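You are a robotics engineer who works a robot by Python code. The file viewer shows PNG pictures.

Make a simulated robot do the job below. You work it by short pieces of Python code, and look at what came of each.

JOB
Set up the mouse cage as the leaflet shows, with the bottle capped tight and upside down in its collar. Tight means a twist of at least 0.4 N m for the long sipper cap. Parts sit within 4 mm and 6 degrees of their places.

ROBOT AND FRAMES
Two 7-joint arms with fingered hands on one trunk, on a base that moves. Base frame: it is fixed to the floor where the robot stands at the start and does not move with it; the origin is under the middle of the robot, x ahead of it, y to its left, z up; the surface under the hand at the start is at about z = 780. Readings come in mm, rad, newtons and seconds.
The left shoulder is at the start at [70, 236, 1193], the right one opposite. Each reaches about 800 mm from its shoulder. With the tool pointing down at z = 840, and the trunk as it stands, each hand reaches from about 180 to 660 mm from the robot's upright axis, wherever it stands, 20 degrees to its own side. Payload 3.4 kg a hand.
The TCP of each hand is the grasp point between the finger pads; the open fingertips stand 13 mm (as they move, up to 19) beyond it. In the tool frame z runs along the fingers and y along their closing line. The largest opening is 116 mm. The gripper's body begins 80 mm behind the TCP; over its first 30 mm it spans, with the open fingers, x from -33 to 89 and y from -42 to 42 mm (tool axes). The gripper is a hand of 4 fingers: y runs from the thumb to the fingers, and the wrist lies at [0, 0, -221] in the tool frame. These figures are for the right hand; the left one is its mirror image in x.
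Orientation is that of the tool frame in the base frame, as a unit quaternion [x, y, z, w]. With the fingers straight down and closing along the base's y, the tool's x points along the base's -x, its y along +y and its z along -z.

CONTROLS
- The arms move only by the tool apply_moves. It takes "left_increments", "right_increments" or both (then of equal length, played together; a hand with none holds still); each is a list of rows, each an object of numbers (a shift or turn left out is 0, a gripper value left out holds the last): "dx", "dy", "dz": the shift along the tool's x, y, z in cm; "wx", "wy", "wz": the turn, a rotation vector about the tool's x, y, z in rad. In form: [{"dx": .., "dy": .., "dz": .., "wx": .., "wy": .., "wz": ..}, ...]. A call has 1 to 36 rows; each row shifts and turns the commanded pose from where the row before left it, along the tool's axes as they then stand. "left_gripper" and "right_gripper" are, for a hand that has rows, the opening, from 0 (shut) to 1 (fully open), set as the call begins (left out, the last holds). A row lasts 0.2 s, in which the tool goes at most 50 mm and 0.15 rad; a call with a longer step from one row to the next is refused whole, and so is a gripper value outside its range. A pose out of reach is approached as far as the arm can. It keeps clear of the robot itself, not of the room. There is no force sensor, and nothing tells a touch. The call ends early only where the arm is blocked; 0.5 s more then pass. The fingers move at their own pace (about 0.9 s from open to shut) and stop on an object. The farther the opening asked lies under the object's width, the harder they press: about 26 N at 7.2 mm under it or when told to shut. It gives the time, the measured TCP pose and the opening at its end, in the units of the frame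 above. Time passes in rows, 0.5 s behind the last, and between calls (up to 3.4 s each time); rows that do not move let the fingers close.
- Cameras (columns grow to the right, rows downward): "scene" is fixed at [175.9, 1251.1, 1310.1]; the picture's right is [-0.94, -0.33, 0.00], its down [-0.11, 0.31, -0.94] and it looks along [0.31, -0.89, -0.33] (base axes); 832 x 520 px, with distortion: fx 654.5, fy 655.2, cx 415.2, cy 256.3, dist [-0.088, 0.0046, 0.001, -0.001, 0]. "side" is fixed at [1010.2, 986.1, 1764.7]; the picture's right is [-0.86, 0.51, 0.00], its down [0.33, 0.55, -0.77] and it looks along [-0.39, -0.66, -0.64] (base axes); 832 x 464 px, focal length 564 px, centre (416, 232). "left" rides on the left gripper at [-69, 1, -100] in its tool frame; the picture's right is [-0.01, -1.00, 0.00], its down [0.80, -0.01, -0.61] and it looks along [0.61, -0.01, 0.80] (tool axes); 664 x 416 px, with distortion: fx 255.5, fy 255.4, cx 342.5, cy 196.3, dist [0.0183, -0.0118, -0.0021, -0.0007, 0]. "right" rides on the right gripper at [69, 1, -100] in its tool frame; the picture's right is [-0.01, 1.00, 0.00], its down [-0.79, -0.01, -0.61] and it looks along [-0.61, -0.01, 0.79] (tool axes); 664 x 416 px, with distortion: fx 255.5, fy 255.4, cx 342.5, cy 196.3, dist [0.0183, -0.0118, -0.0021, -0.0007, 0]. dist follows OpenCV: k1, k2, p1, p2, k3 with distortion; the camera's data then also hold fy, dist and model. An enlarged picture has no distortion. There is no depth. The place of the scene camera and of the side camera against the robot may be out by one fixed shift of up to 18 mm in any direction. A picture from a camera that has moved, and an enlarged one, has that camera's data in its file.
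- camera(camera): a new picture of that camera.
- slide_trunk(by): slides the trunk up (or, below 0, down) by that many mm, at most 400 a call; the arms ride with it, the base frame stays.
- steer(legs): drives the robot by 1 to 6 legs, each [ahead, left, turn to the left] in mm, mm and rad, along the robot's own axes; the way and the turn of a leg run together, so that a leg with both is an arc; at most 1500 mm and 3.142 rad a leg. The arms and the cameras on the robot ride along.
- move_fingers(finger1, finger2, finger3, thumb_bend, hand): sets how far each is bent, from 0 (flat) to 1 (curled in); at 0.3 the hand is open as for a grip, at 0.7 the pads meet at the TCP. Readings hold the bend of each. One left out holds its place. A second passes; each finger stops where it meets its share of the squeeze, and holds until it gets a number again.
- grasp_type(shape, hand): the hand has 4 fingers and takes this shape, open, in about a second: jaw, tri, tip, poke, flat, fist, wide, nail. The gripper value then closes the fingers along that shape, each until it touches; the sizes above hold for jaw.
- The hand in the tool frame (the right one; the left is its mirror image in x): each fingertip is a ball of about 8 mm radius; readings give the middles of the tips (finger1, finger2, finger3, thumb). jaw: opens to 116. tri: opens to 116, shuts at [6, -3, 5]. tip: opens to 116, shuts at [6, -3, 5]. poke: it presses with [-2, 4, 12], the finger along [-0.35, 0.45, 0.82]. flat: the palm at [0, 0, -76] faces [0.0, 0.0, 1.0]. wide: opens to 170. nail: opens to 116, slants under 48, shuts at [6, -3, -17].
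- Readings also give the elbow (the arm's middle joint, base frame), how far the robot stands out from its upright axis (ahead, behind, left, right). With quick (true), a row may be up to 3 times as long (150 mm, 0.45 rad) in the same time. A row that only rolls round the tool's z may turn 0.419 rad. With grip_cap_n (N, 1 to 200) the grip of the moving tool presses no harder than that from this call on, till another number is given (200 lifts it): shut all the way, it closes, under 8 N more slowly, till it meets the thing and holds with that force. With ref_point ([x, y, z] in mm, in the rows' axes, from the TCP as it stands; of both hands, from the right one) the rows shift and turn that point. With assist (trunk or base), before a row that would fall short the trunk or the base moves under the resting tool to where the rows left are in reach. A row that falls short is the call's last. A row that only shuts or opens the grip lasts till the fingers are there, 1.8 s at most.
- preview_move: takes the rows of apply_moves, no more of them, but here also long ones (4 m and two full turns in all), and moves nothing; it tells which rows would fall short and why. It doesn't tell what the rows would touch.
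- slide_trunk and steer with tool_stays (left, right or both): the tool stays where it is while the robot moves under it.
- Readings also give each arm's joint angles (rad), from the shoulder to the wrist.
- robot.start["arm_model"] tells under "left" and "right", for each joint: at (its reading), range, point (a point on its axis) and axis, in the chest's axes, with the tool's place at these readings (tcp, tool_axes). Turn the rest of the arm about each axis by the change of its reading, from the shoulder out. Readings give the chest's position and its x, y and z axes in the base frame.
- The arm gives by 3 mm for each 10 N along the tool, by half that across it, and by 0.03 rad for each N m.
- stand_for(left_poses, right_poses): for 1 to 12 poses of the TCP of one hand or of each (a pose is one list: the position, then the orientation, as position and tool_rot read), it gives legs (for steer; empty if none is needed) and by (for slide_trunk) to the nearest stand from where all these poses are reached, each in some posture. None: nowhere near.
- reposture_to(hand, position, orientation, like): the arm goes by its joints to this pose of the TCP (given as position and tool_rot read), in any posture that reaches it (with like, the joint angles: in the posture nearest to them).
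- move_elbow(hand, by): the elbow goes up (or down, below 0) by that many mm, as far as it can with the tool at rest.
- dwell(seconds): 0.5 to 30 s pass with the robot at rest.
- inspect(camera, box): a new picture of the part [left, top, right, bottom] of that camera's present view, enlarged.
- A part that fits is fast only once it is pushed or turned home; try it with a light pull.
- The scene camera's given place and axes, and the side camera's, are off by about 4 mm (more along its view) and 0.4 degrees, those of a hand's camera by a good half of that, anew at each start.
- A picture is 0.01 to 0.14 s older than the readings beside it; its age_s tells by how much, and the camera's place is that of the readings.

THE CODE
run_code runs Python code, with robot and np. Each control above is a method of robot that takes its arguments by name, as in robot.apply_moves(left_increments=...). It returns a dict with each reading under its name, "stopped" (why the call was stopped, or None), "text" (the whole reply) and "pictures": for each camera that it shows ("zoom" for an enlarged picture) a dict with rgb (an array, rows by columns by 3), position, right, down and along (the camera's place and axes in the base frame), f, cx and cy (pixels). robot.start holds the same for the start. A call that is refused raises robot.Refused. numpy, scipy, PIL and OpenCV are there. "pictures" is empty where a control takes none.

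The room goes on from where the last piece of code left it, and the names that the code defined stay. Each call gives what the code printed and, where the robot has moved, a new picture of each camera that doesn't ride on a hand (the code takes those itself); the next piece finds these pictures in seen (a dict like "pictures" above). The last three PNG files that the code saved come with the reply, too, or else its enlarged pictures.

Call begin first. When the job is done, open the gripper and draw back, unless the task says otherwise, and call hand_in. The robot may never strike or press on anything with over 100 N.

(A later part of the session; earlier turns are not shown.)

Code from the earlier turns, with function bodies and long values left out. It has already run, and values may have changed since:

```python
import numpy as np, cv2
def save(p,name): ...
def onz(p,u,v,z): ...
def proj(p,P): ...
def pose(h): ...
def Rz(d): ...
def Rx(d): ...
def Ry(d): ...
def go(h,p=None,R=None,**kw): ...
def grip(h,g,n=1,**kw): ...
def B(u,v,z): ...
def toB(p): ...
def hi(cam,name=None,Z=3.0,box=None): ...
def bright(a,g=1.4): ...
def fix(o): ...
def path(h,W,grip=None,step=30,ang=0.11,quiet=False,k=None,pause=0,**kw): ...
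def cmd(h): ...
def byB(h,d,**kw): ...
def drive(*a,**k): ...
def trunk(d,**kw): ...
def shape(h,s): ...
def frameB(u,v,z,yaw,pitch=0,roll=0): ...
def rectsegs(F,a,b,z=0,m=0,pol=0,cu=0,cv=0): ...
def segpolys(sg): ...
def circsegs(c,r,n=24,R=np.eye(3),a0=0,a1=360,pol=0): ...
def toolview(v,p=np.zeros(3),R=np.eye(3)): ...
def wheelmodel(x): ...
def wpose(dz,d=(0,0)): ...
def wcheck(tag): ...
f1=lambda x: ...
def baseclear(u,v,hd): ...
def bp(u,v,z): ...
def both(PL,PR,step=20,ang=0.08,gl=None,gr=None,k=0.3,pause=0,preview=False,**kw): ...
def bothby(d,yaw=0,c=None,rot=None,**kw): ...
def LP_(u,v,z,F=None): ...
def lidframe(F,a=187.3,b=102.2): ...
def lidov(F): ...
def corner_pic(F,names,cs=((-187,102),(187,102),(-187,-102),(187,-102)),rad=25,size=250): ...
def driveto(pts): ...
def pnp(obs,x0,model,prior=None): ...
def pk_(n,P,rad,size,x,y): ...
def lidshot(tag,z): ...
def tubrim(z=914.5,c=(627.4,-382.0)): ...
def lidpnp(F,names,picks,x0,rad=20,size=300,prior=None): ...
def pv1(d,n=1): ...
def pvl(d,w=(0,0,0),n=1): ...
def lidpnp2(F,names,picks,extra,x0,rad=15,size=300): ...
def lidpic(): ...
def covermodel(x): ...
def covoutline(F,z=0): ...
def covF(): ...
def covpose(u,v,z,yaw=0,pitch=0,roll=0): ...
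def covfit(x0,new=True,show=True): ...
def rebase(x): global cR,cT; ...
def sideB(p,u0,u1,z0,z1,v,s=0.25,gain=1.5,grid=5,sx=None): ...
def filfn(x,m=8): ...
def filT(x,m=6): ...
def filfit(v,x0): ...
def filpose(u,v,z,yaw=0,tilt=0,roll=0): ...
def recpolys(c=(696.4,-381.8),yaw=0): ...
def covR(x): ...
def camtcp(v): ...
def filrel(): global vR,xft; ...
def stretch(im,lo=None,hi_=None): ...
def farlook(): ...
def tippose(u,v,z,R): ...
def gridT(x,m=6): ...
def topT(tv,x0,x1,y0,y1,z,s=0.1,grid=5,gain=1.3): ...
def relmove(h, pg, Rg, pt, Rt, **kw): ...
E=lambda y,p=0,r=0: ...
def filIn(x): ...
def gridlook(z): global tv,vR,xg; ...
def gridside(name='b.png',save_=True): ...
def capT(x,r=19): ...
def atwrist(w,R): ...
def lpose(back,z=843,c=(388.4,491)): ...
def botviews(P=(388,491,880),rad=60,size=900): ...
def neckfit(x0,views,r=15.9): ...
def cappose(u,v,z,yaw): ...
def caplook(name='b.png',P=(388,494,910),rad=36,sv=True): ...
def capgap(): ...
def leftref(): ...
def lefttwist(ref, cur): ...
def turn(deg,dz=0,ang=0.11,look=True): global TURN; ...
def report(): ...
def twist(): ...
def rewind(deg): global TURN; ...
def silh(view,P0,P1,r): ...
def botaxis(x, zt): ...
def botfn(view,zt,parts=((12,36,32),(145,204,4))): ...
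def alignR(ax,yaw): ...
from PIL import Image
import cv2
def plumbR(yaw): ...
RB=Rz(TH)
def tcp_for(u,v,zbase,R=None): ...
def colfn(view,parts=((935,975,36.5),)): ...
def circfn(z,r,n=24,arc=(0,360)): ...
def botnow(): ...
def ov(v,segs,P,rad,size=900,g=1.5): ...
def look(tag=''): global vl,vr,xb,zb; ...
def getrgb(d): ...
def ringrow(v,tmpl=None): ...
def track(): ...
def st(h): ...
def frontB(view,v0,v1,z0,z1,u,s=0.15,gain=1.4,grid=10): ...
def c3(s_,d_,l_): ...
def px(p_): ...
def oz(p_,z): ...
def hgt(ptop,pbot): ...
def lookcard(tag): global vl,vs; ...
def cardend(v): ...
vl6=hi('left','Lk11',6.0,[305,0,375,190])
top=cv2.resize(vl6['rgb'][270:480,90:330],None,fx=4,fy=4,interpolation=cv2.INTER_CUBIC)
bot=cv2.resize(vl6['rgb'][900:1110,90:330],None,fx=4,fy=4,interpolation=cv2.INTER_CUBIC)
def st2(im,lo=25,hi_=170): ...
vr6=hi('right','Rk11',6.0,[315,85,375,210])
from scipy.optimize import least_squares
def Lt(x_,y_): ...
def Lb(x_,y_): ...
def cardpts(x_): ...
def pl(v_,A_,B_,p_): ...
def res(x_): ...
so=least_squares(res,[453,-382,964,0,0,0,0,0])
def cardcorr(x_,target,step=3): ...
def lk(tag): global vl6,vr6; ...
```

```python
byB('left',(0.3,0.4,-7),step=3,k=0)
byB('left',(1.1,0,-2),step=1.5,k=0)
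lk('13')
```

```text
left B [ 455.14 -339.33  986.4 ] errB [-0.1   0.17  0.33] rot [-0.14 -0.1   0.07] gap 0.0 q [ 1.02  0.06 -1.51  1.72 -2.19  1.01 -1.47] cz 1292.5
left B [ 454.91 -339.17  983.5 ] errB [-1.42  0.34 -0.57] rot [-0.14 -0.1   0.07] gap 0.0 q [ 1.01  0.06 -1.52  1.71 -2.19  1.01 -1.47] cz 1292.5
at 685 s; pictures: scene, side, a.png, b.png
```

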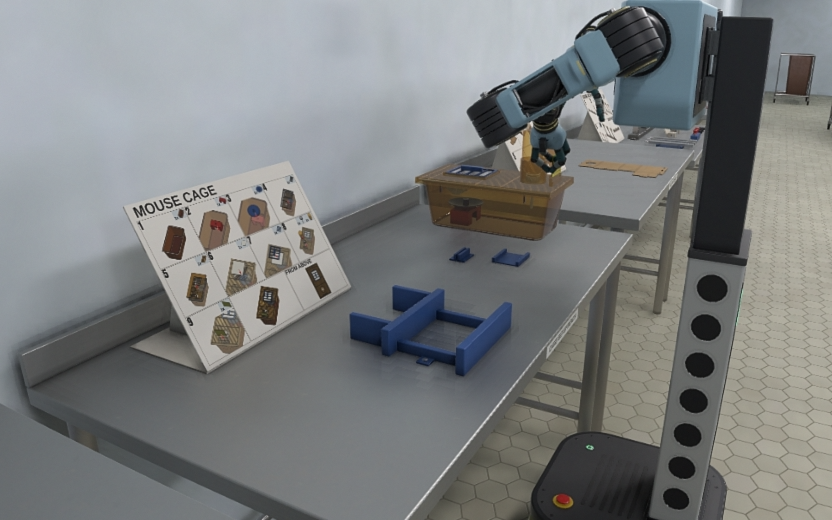

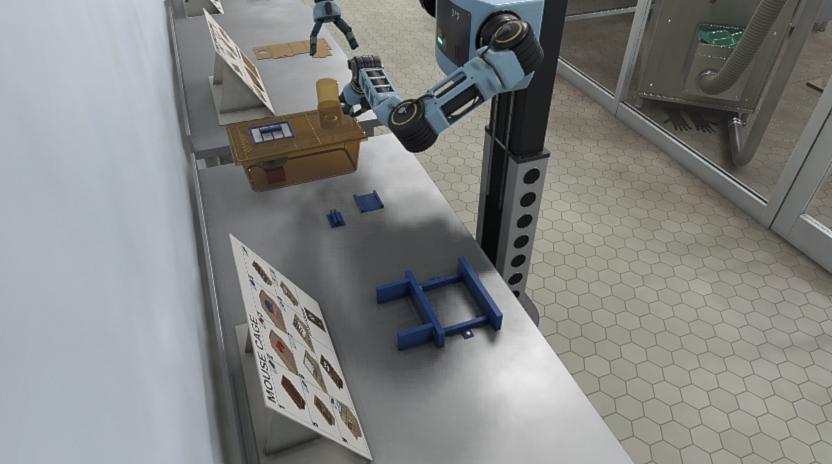

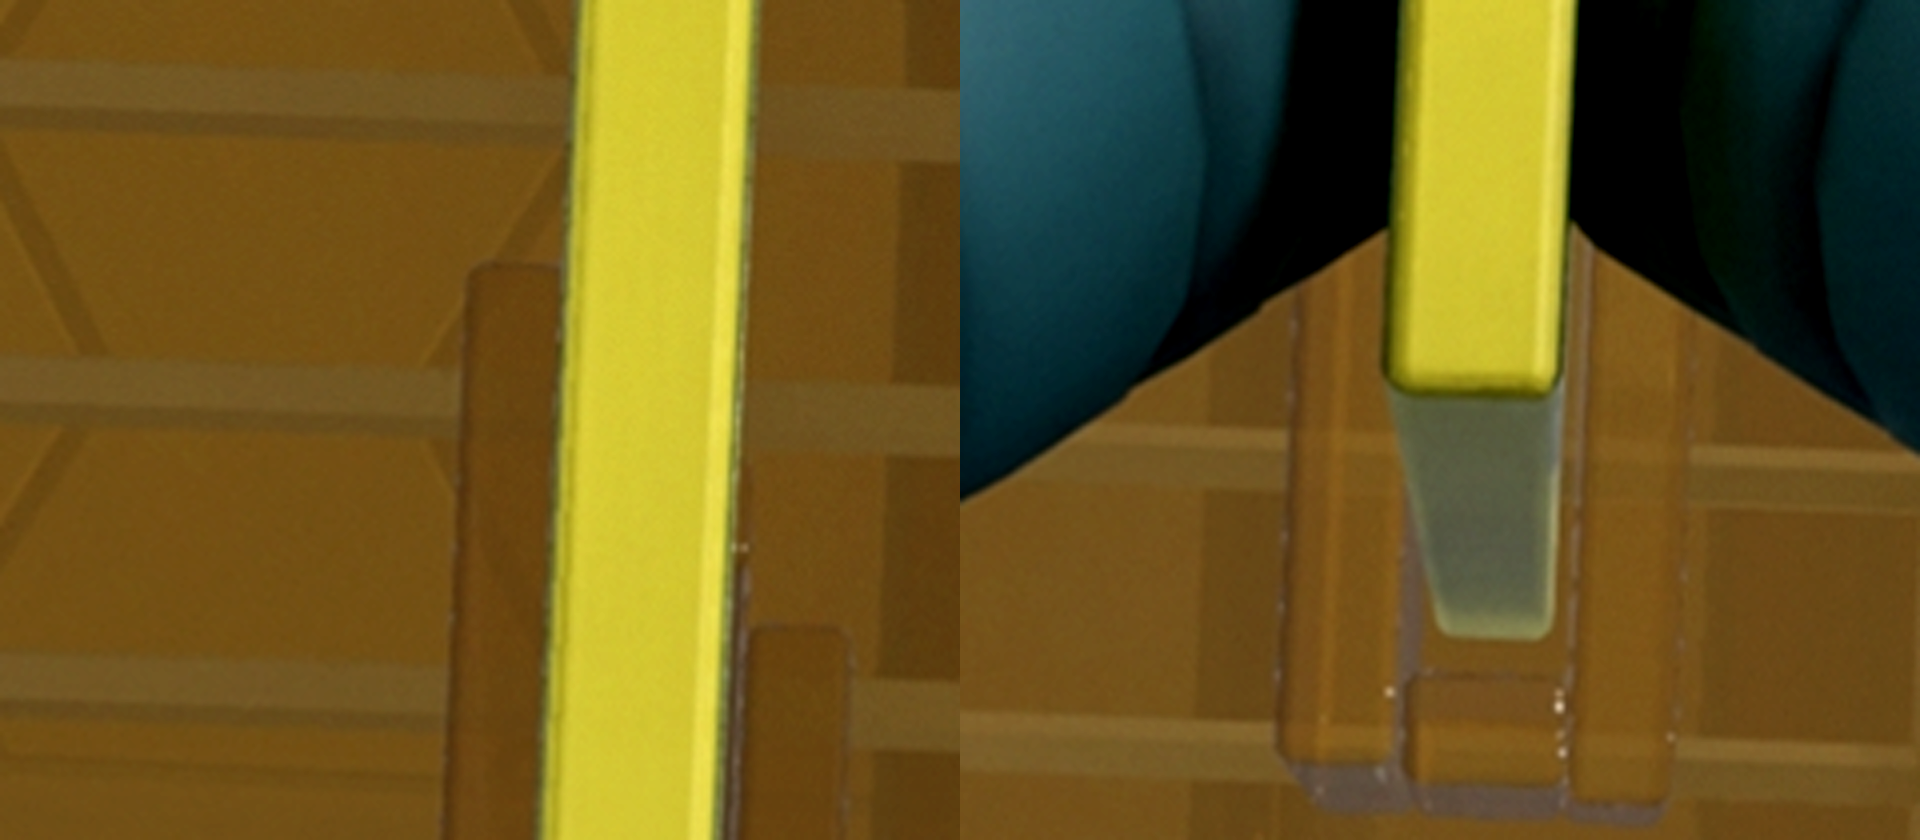

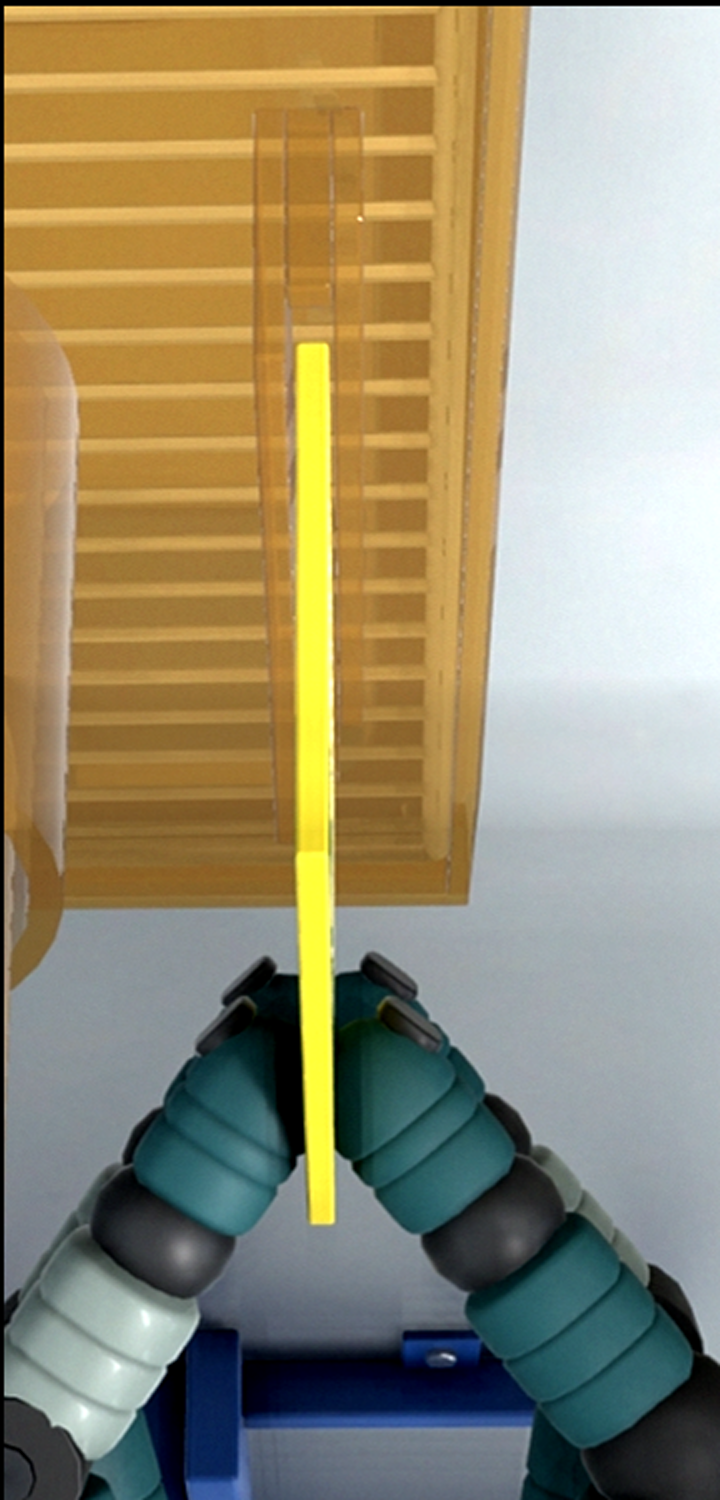

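```python
def cardrows():
    # card corners in the left picture (fixed while the card does not slip)
    v_=hi('left','Ltmp',6.0,[305,150,375,190]); im=v_['rgb'].astype(float)
    return v_
ref=vl6['rgb'][985:1065,205:235].astype(float)
byB('left',(0.3,-0.1,-7),step=2,k=0)
lk('14'); print(np.abs(vl6['rgb'][985:1050,212:232].astype(float)-ref[:65,7:27]).mean())
a_=np.array(Image.open('a.png')); Image.fromarray(a_).save('c.png')
```

```text
left B [ 456.46 -339.33  975.9 ] errB [-0.18  0.28 -1.17] rot [-0.17 -0.08  0.14] gap 0.0 q [ 1.    0.06 -1.52  1.7  -2.2   0.99 -1.48] cz 1292.5
3.387948717948718
at 686 s; pictures: scene, side, a.png, b.png, c.png
```

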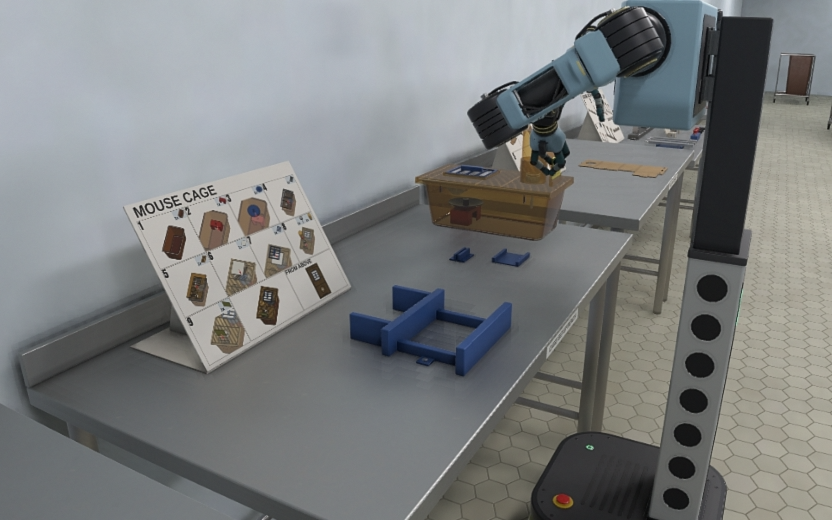

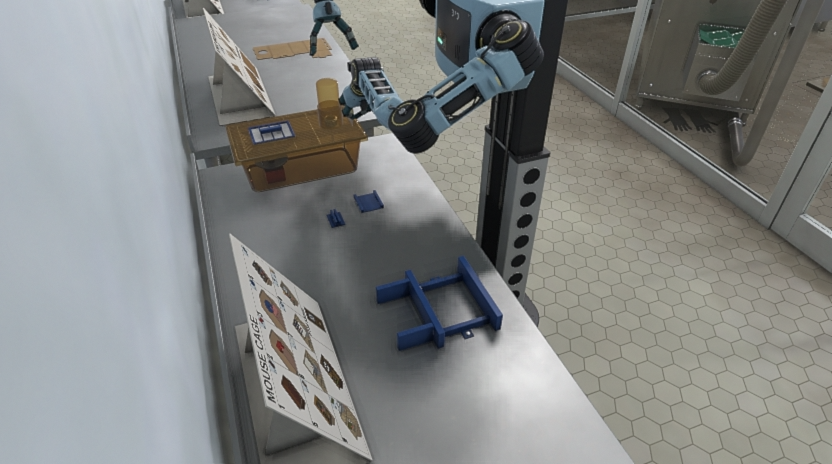

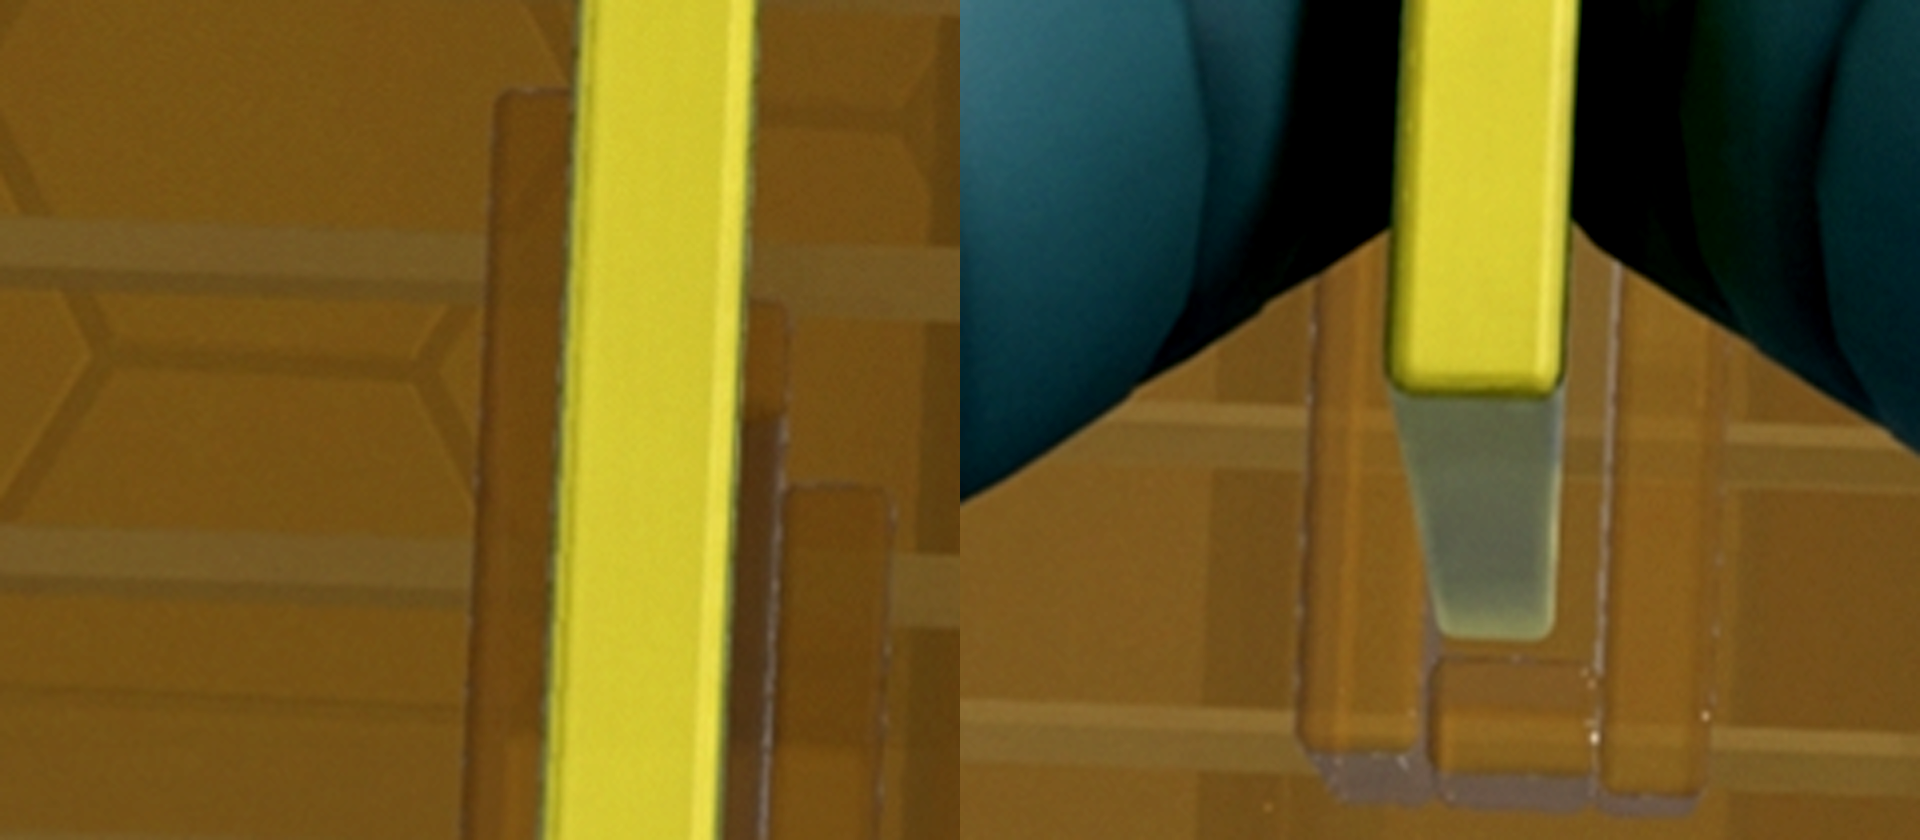

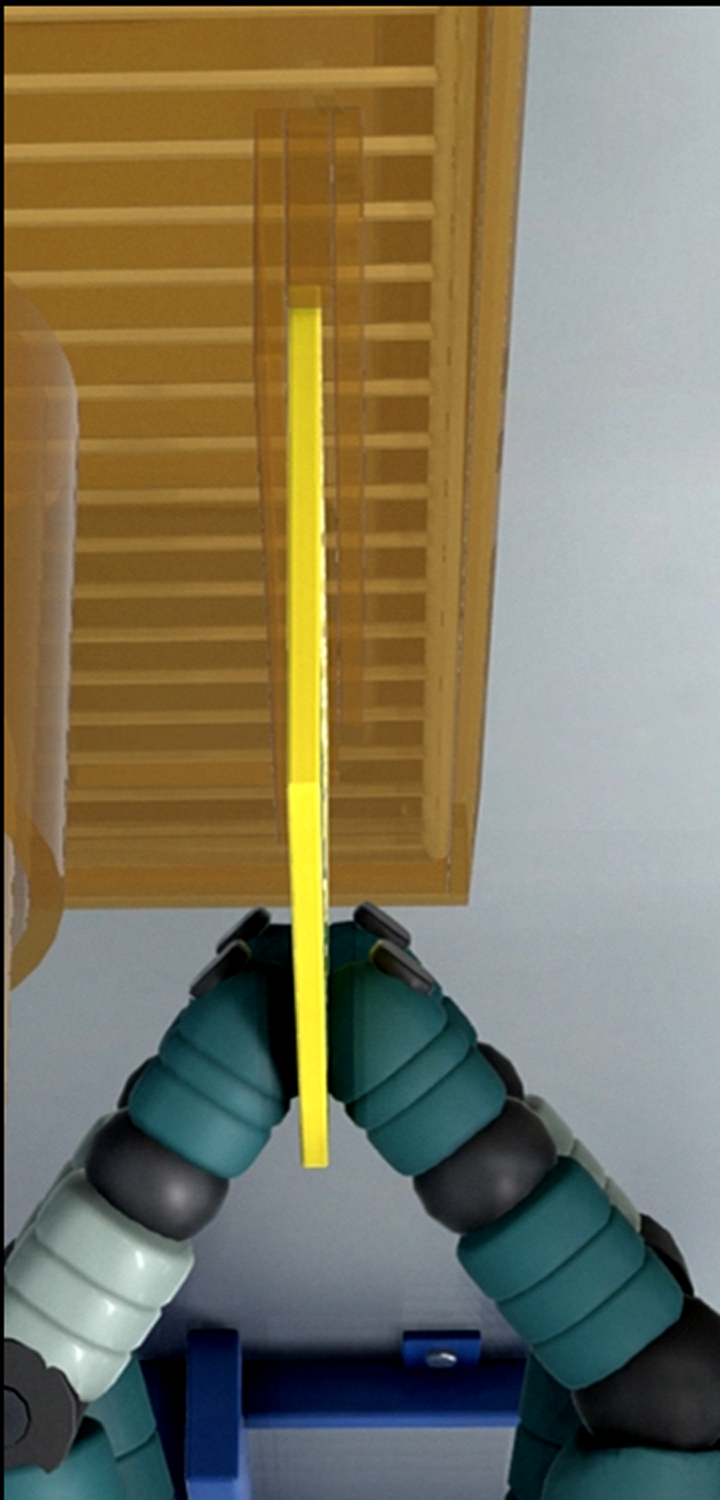

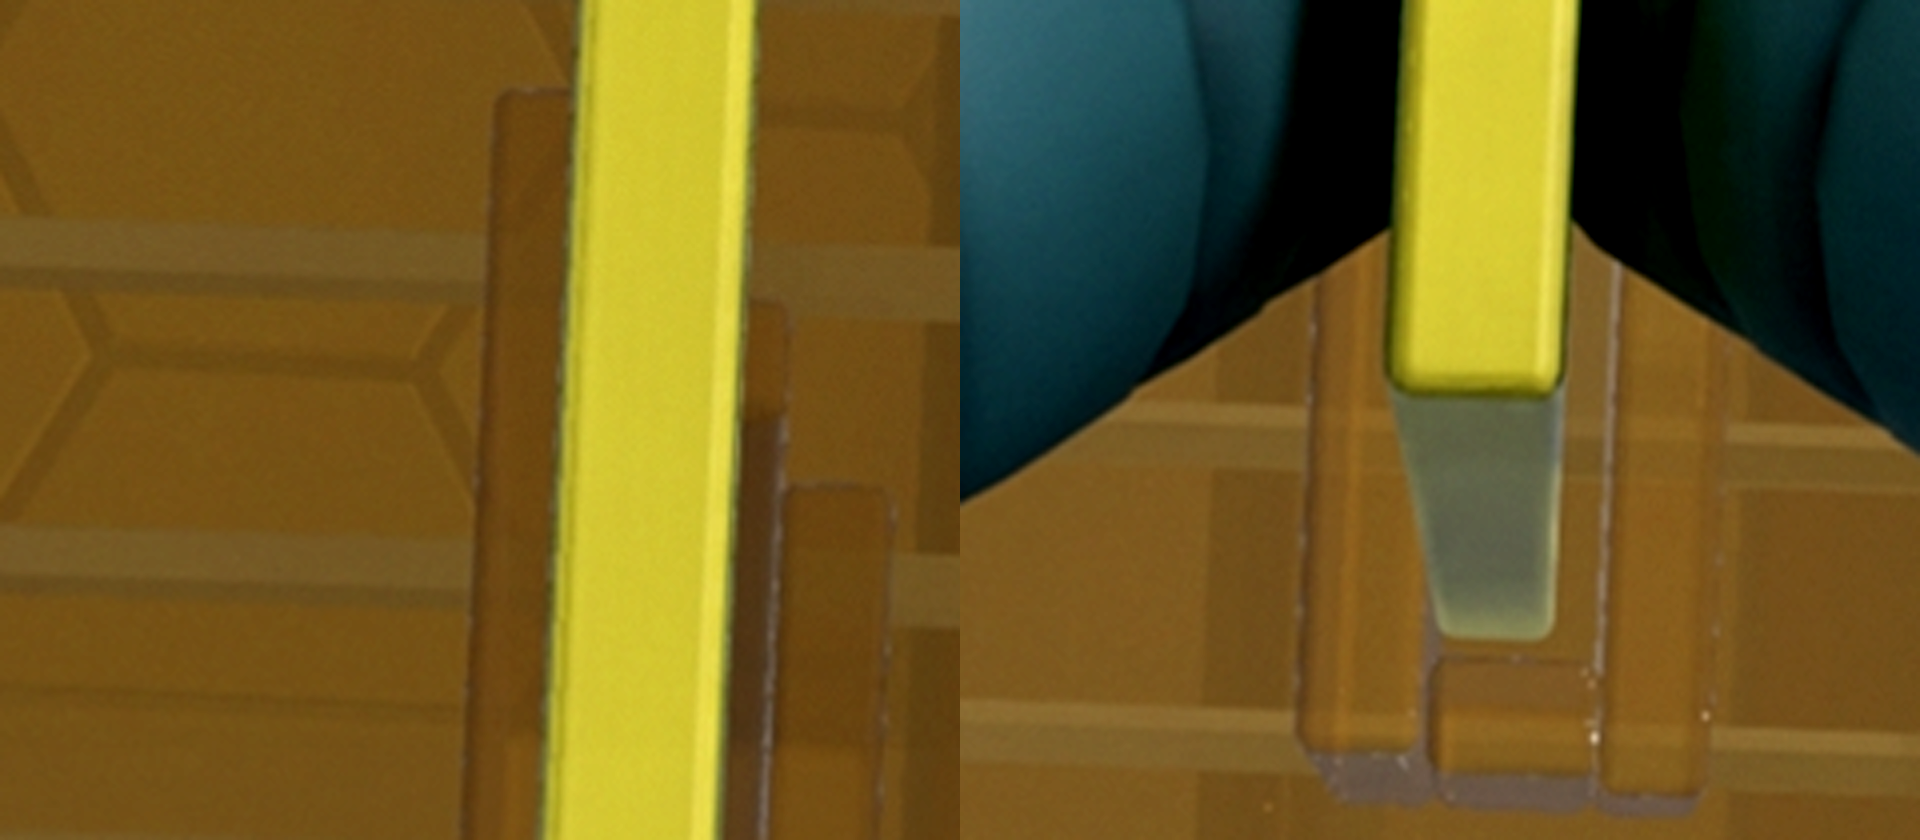

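```python
byB('left',(-0.3,-0.3,-12),step=2,k=0)
lk('15')
```

```text
left B [ 455.75 -339.34  965.3 ] errB [-0.59  0.57  0.23] rot [-0.17 -0.08  0.14] gap 0.0 q [ 0.99  0.06 -1.54  1.68 -2.21  0.97 -1.49] cz 1292.5
at 688 s; pictures: scene, side, a.png, b.png
```

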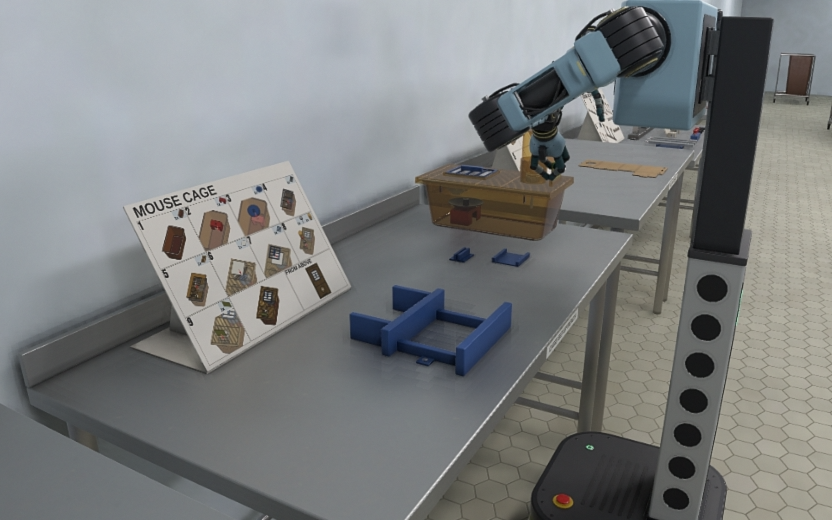

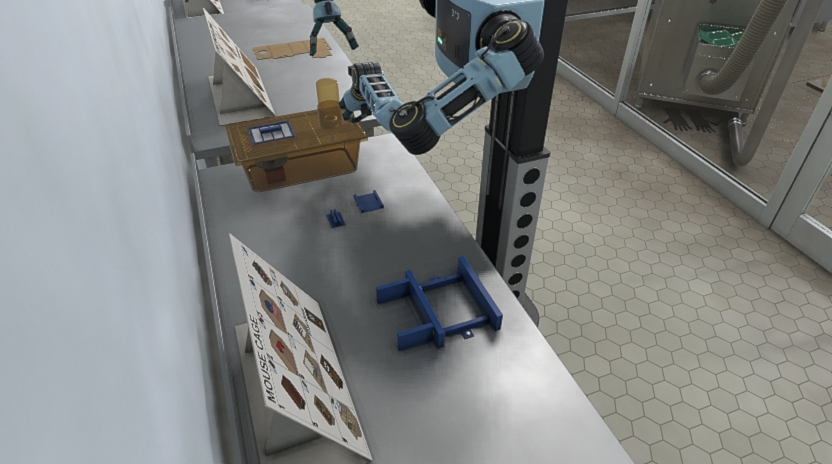

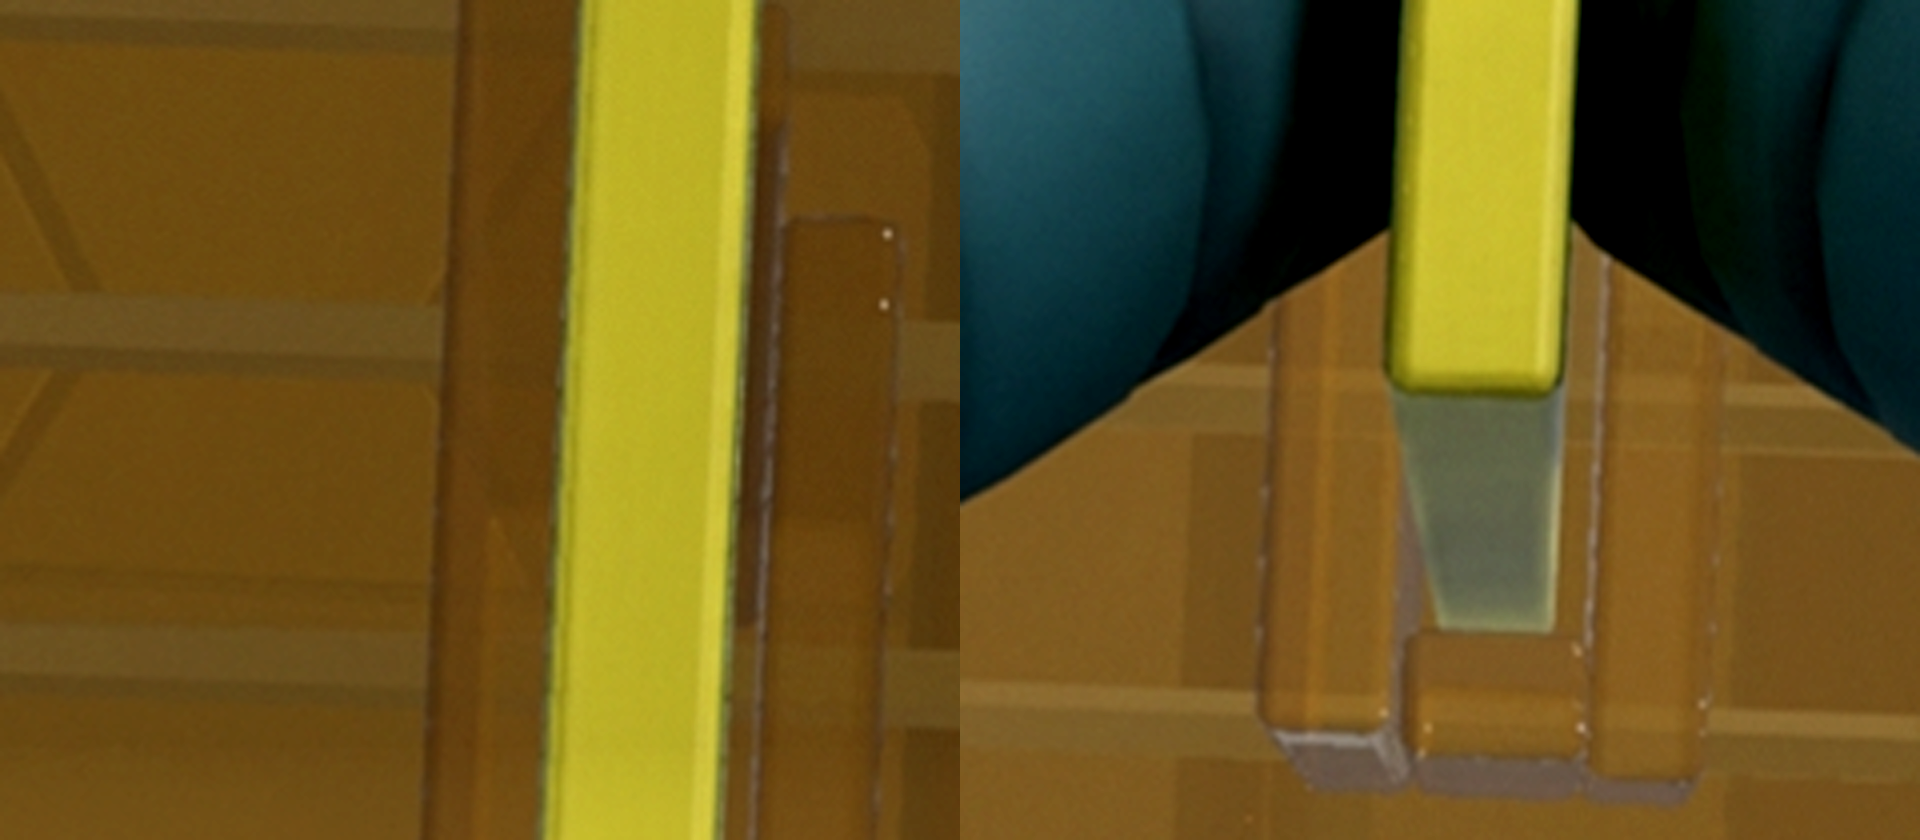

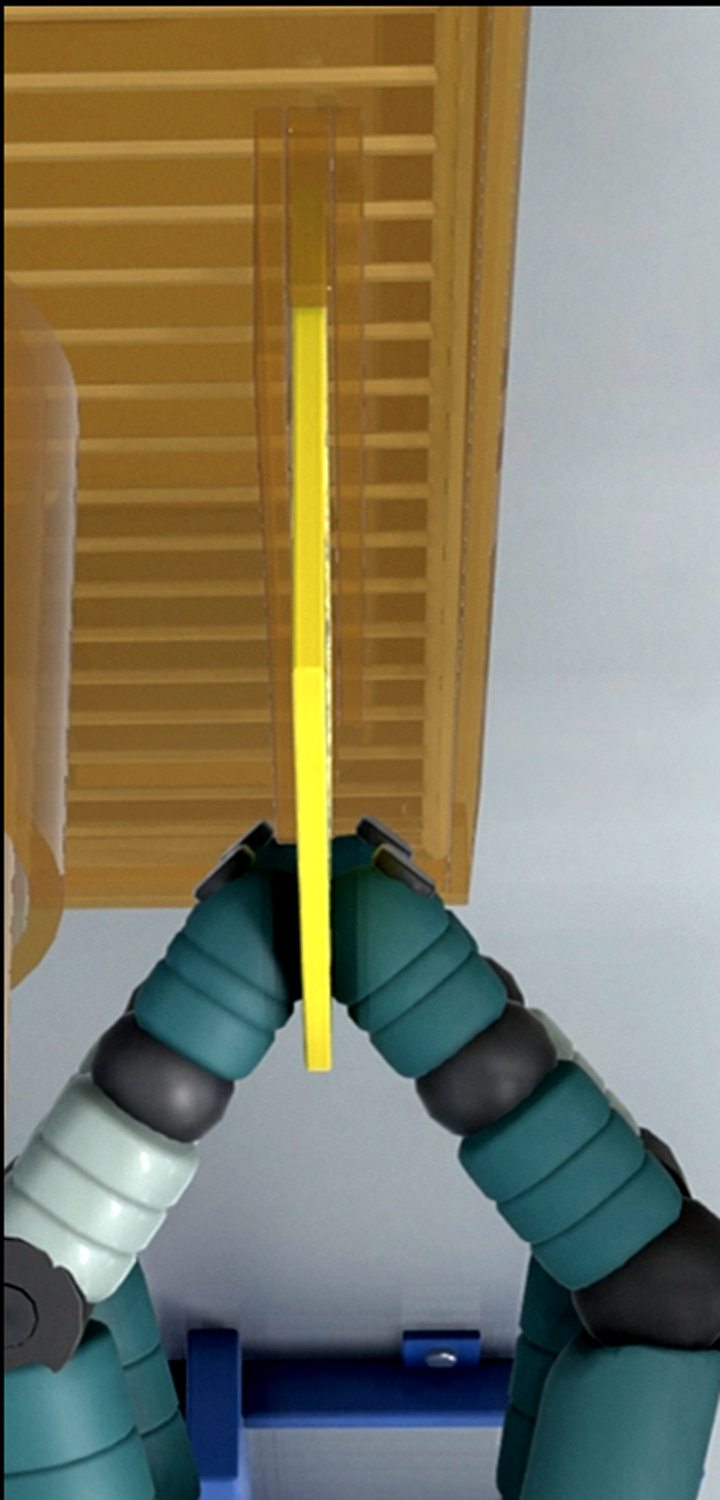

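```python
def cardtop():
    v_=hi('right','Rtmp2',6.0,[315,85,375,210]); im=v_['rgb'].astype(float)
    g_=im[:,150:160,1].mean(1); y_=((im[...,0]+im[...,1])/2-im[...,2])[:,154:161].mean(1)
    d_=np.diff(g_); i=260+np.argmax(d_[260:360]); d2=np.diff(y_); j=440+np.argmin(d2[440:560])
    return int(i),int(j),v_
print(cardtop()[:2])
for d in (-3,-2,-1.5):
    byB('left',(0,0,d),step=1.5,k=0,quiet=True); print(d,toB(pose('left')[0]).round(1),cardtop()[:2])
lk('16')
```

```text
(333, 534)
-3 [ 457.1 -340.1  962. ] (316, 520)
-2 [ 457.3 -337.7  958.8] (310, 515)
-1.5 [ 455.9 -339.7  958.8] (305, 509)
at 690 s; pictures: scene, side, a.png, b.png
```

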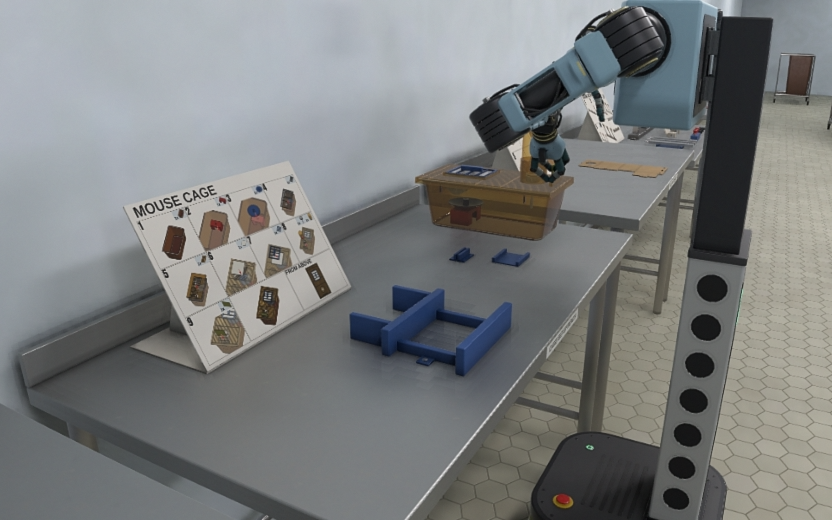

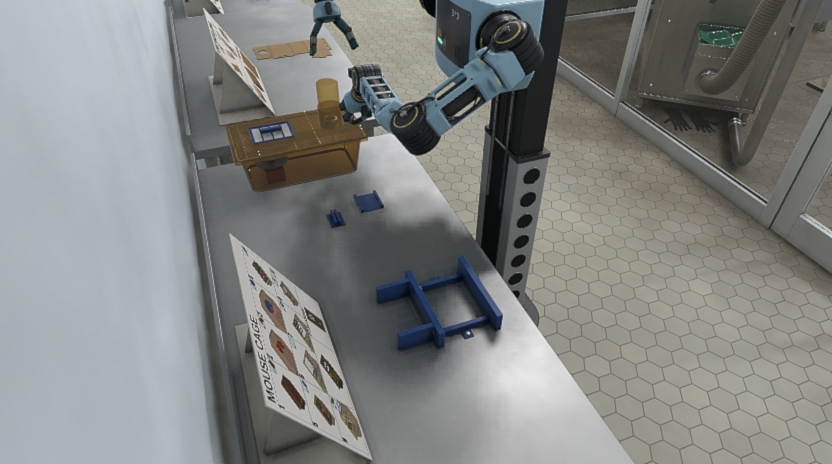

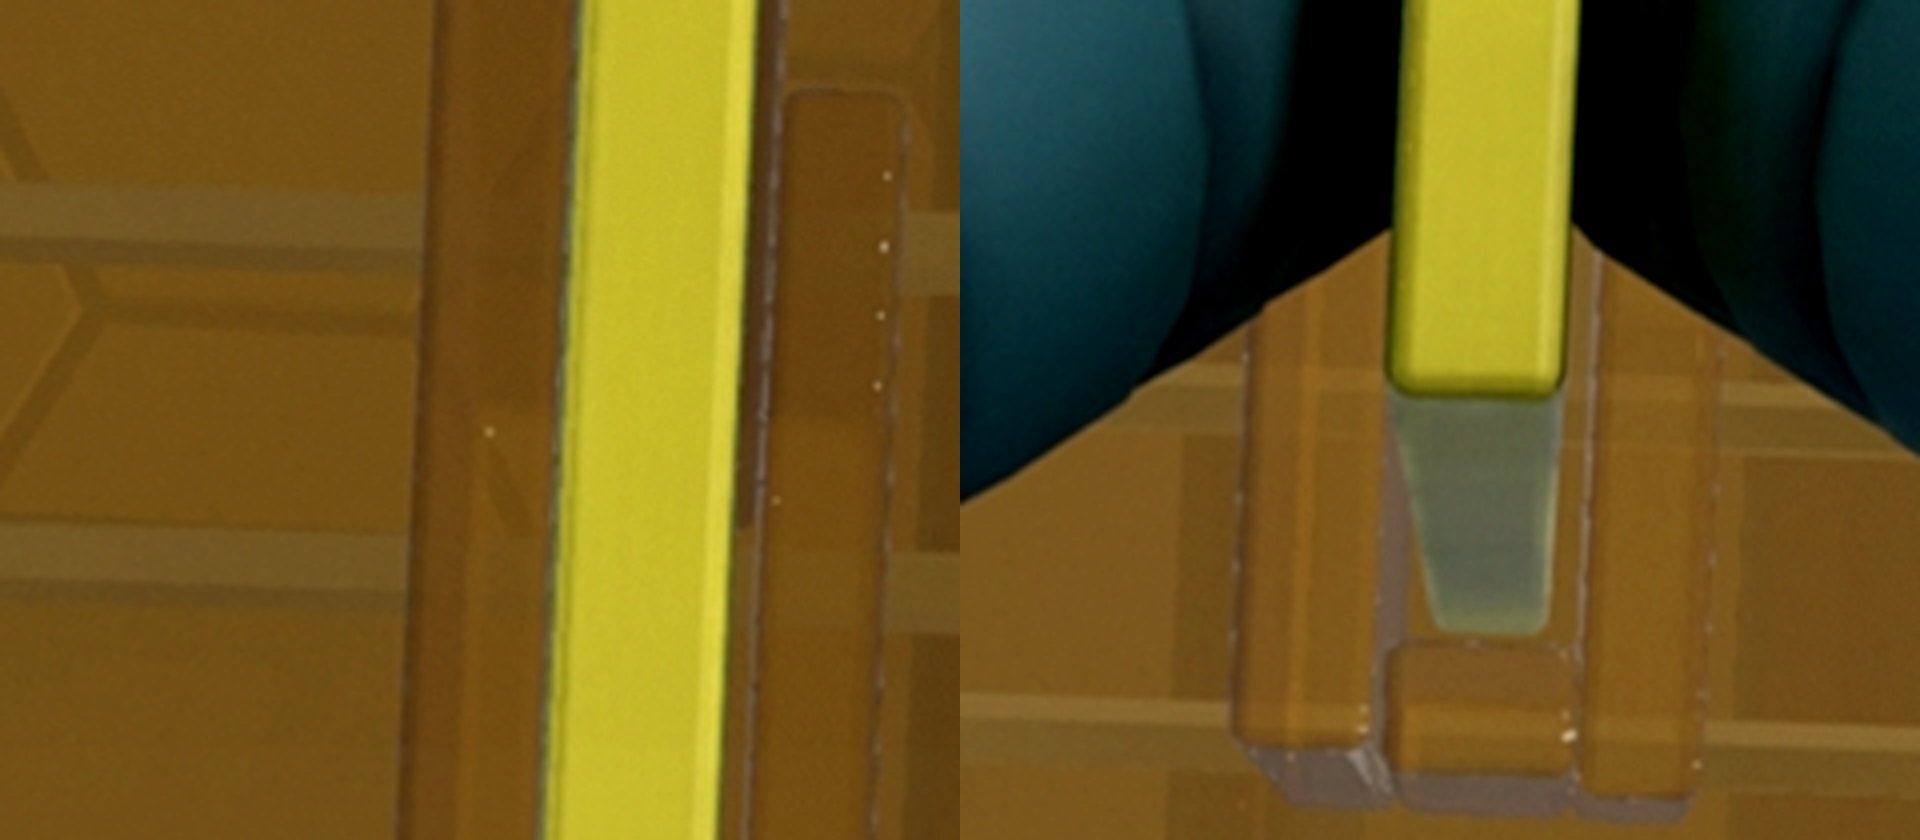

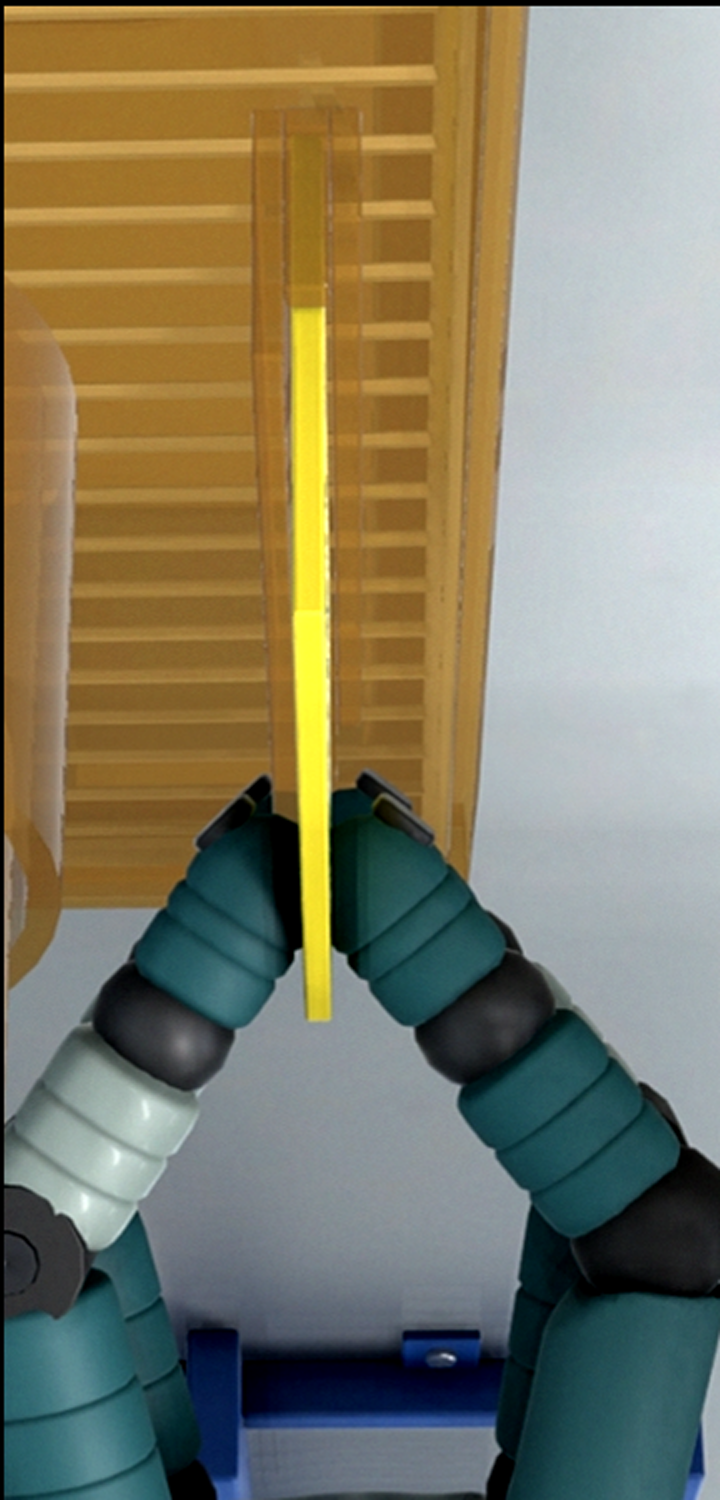

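```python
grip('left',0.12,4)
print(cardtop()[:2])
pc,Rc_=cmd('left')
path('left',[(pc-Rc_[:,2]*25,Rc_)],step=5,k=0)
path('left',[(pc-Rc_[:,2]*80+[0,0,10],Rc_)],step=12,k=0)
print(cardtop()[:2])
grip('left',0.9,4)
vl=hi('left','Lk17',3.0); vr6=hi('right','Rk17',6.0,[250,85,375,235])
save(vl,'a.png'); Image.fromarray(cv2.resize(st2(vr6['rgb'],20,150),None,fx=1.5,fy=1.5,interpolation=cv2.INTER_CUBIC)).save('b.png')
```

```text
left B [ 456.1 -339.2  959.4] gap 15.3 q [ 0.98  0.06 -1.55  1.66 -2.22  0.96 -1.5 ] bend [0.65, 0.65, 0.66, 0.65] chestz 1292.5
(305, 510)
left B [ 455.28 -324.32  978.  ] errB [-0.25  0.48 -0.48] rot [ 0.02 -0.09  0.07] gap 15.3 q [ 1.01  0.12 -1.53  1.76 -2.2   0.99 -1.47] cz 1292.5
left B [ 453.25 -291.23 1031.4 ] errB [-0.53  0.34 -0.87] rot [-0.1   0.    0.12] gap 15.3 q [ 1.09  0.23 -1.45  1.95 -2.11  1.1  -1.43] cz 1293.7
(304, 509)
left B [ 453.7 -291.4 1031.1] gap 105.2 q [ 1.09  0.23 -1.45  1.95 -2.11  1.1  -1.43] bend [0.34, 0.34, 0.34, 0.34] chestz 1293.7
at 696 s; pictures: scene, side, a.png, b.png
```

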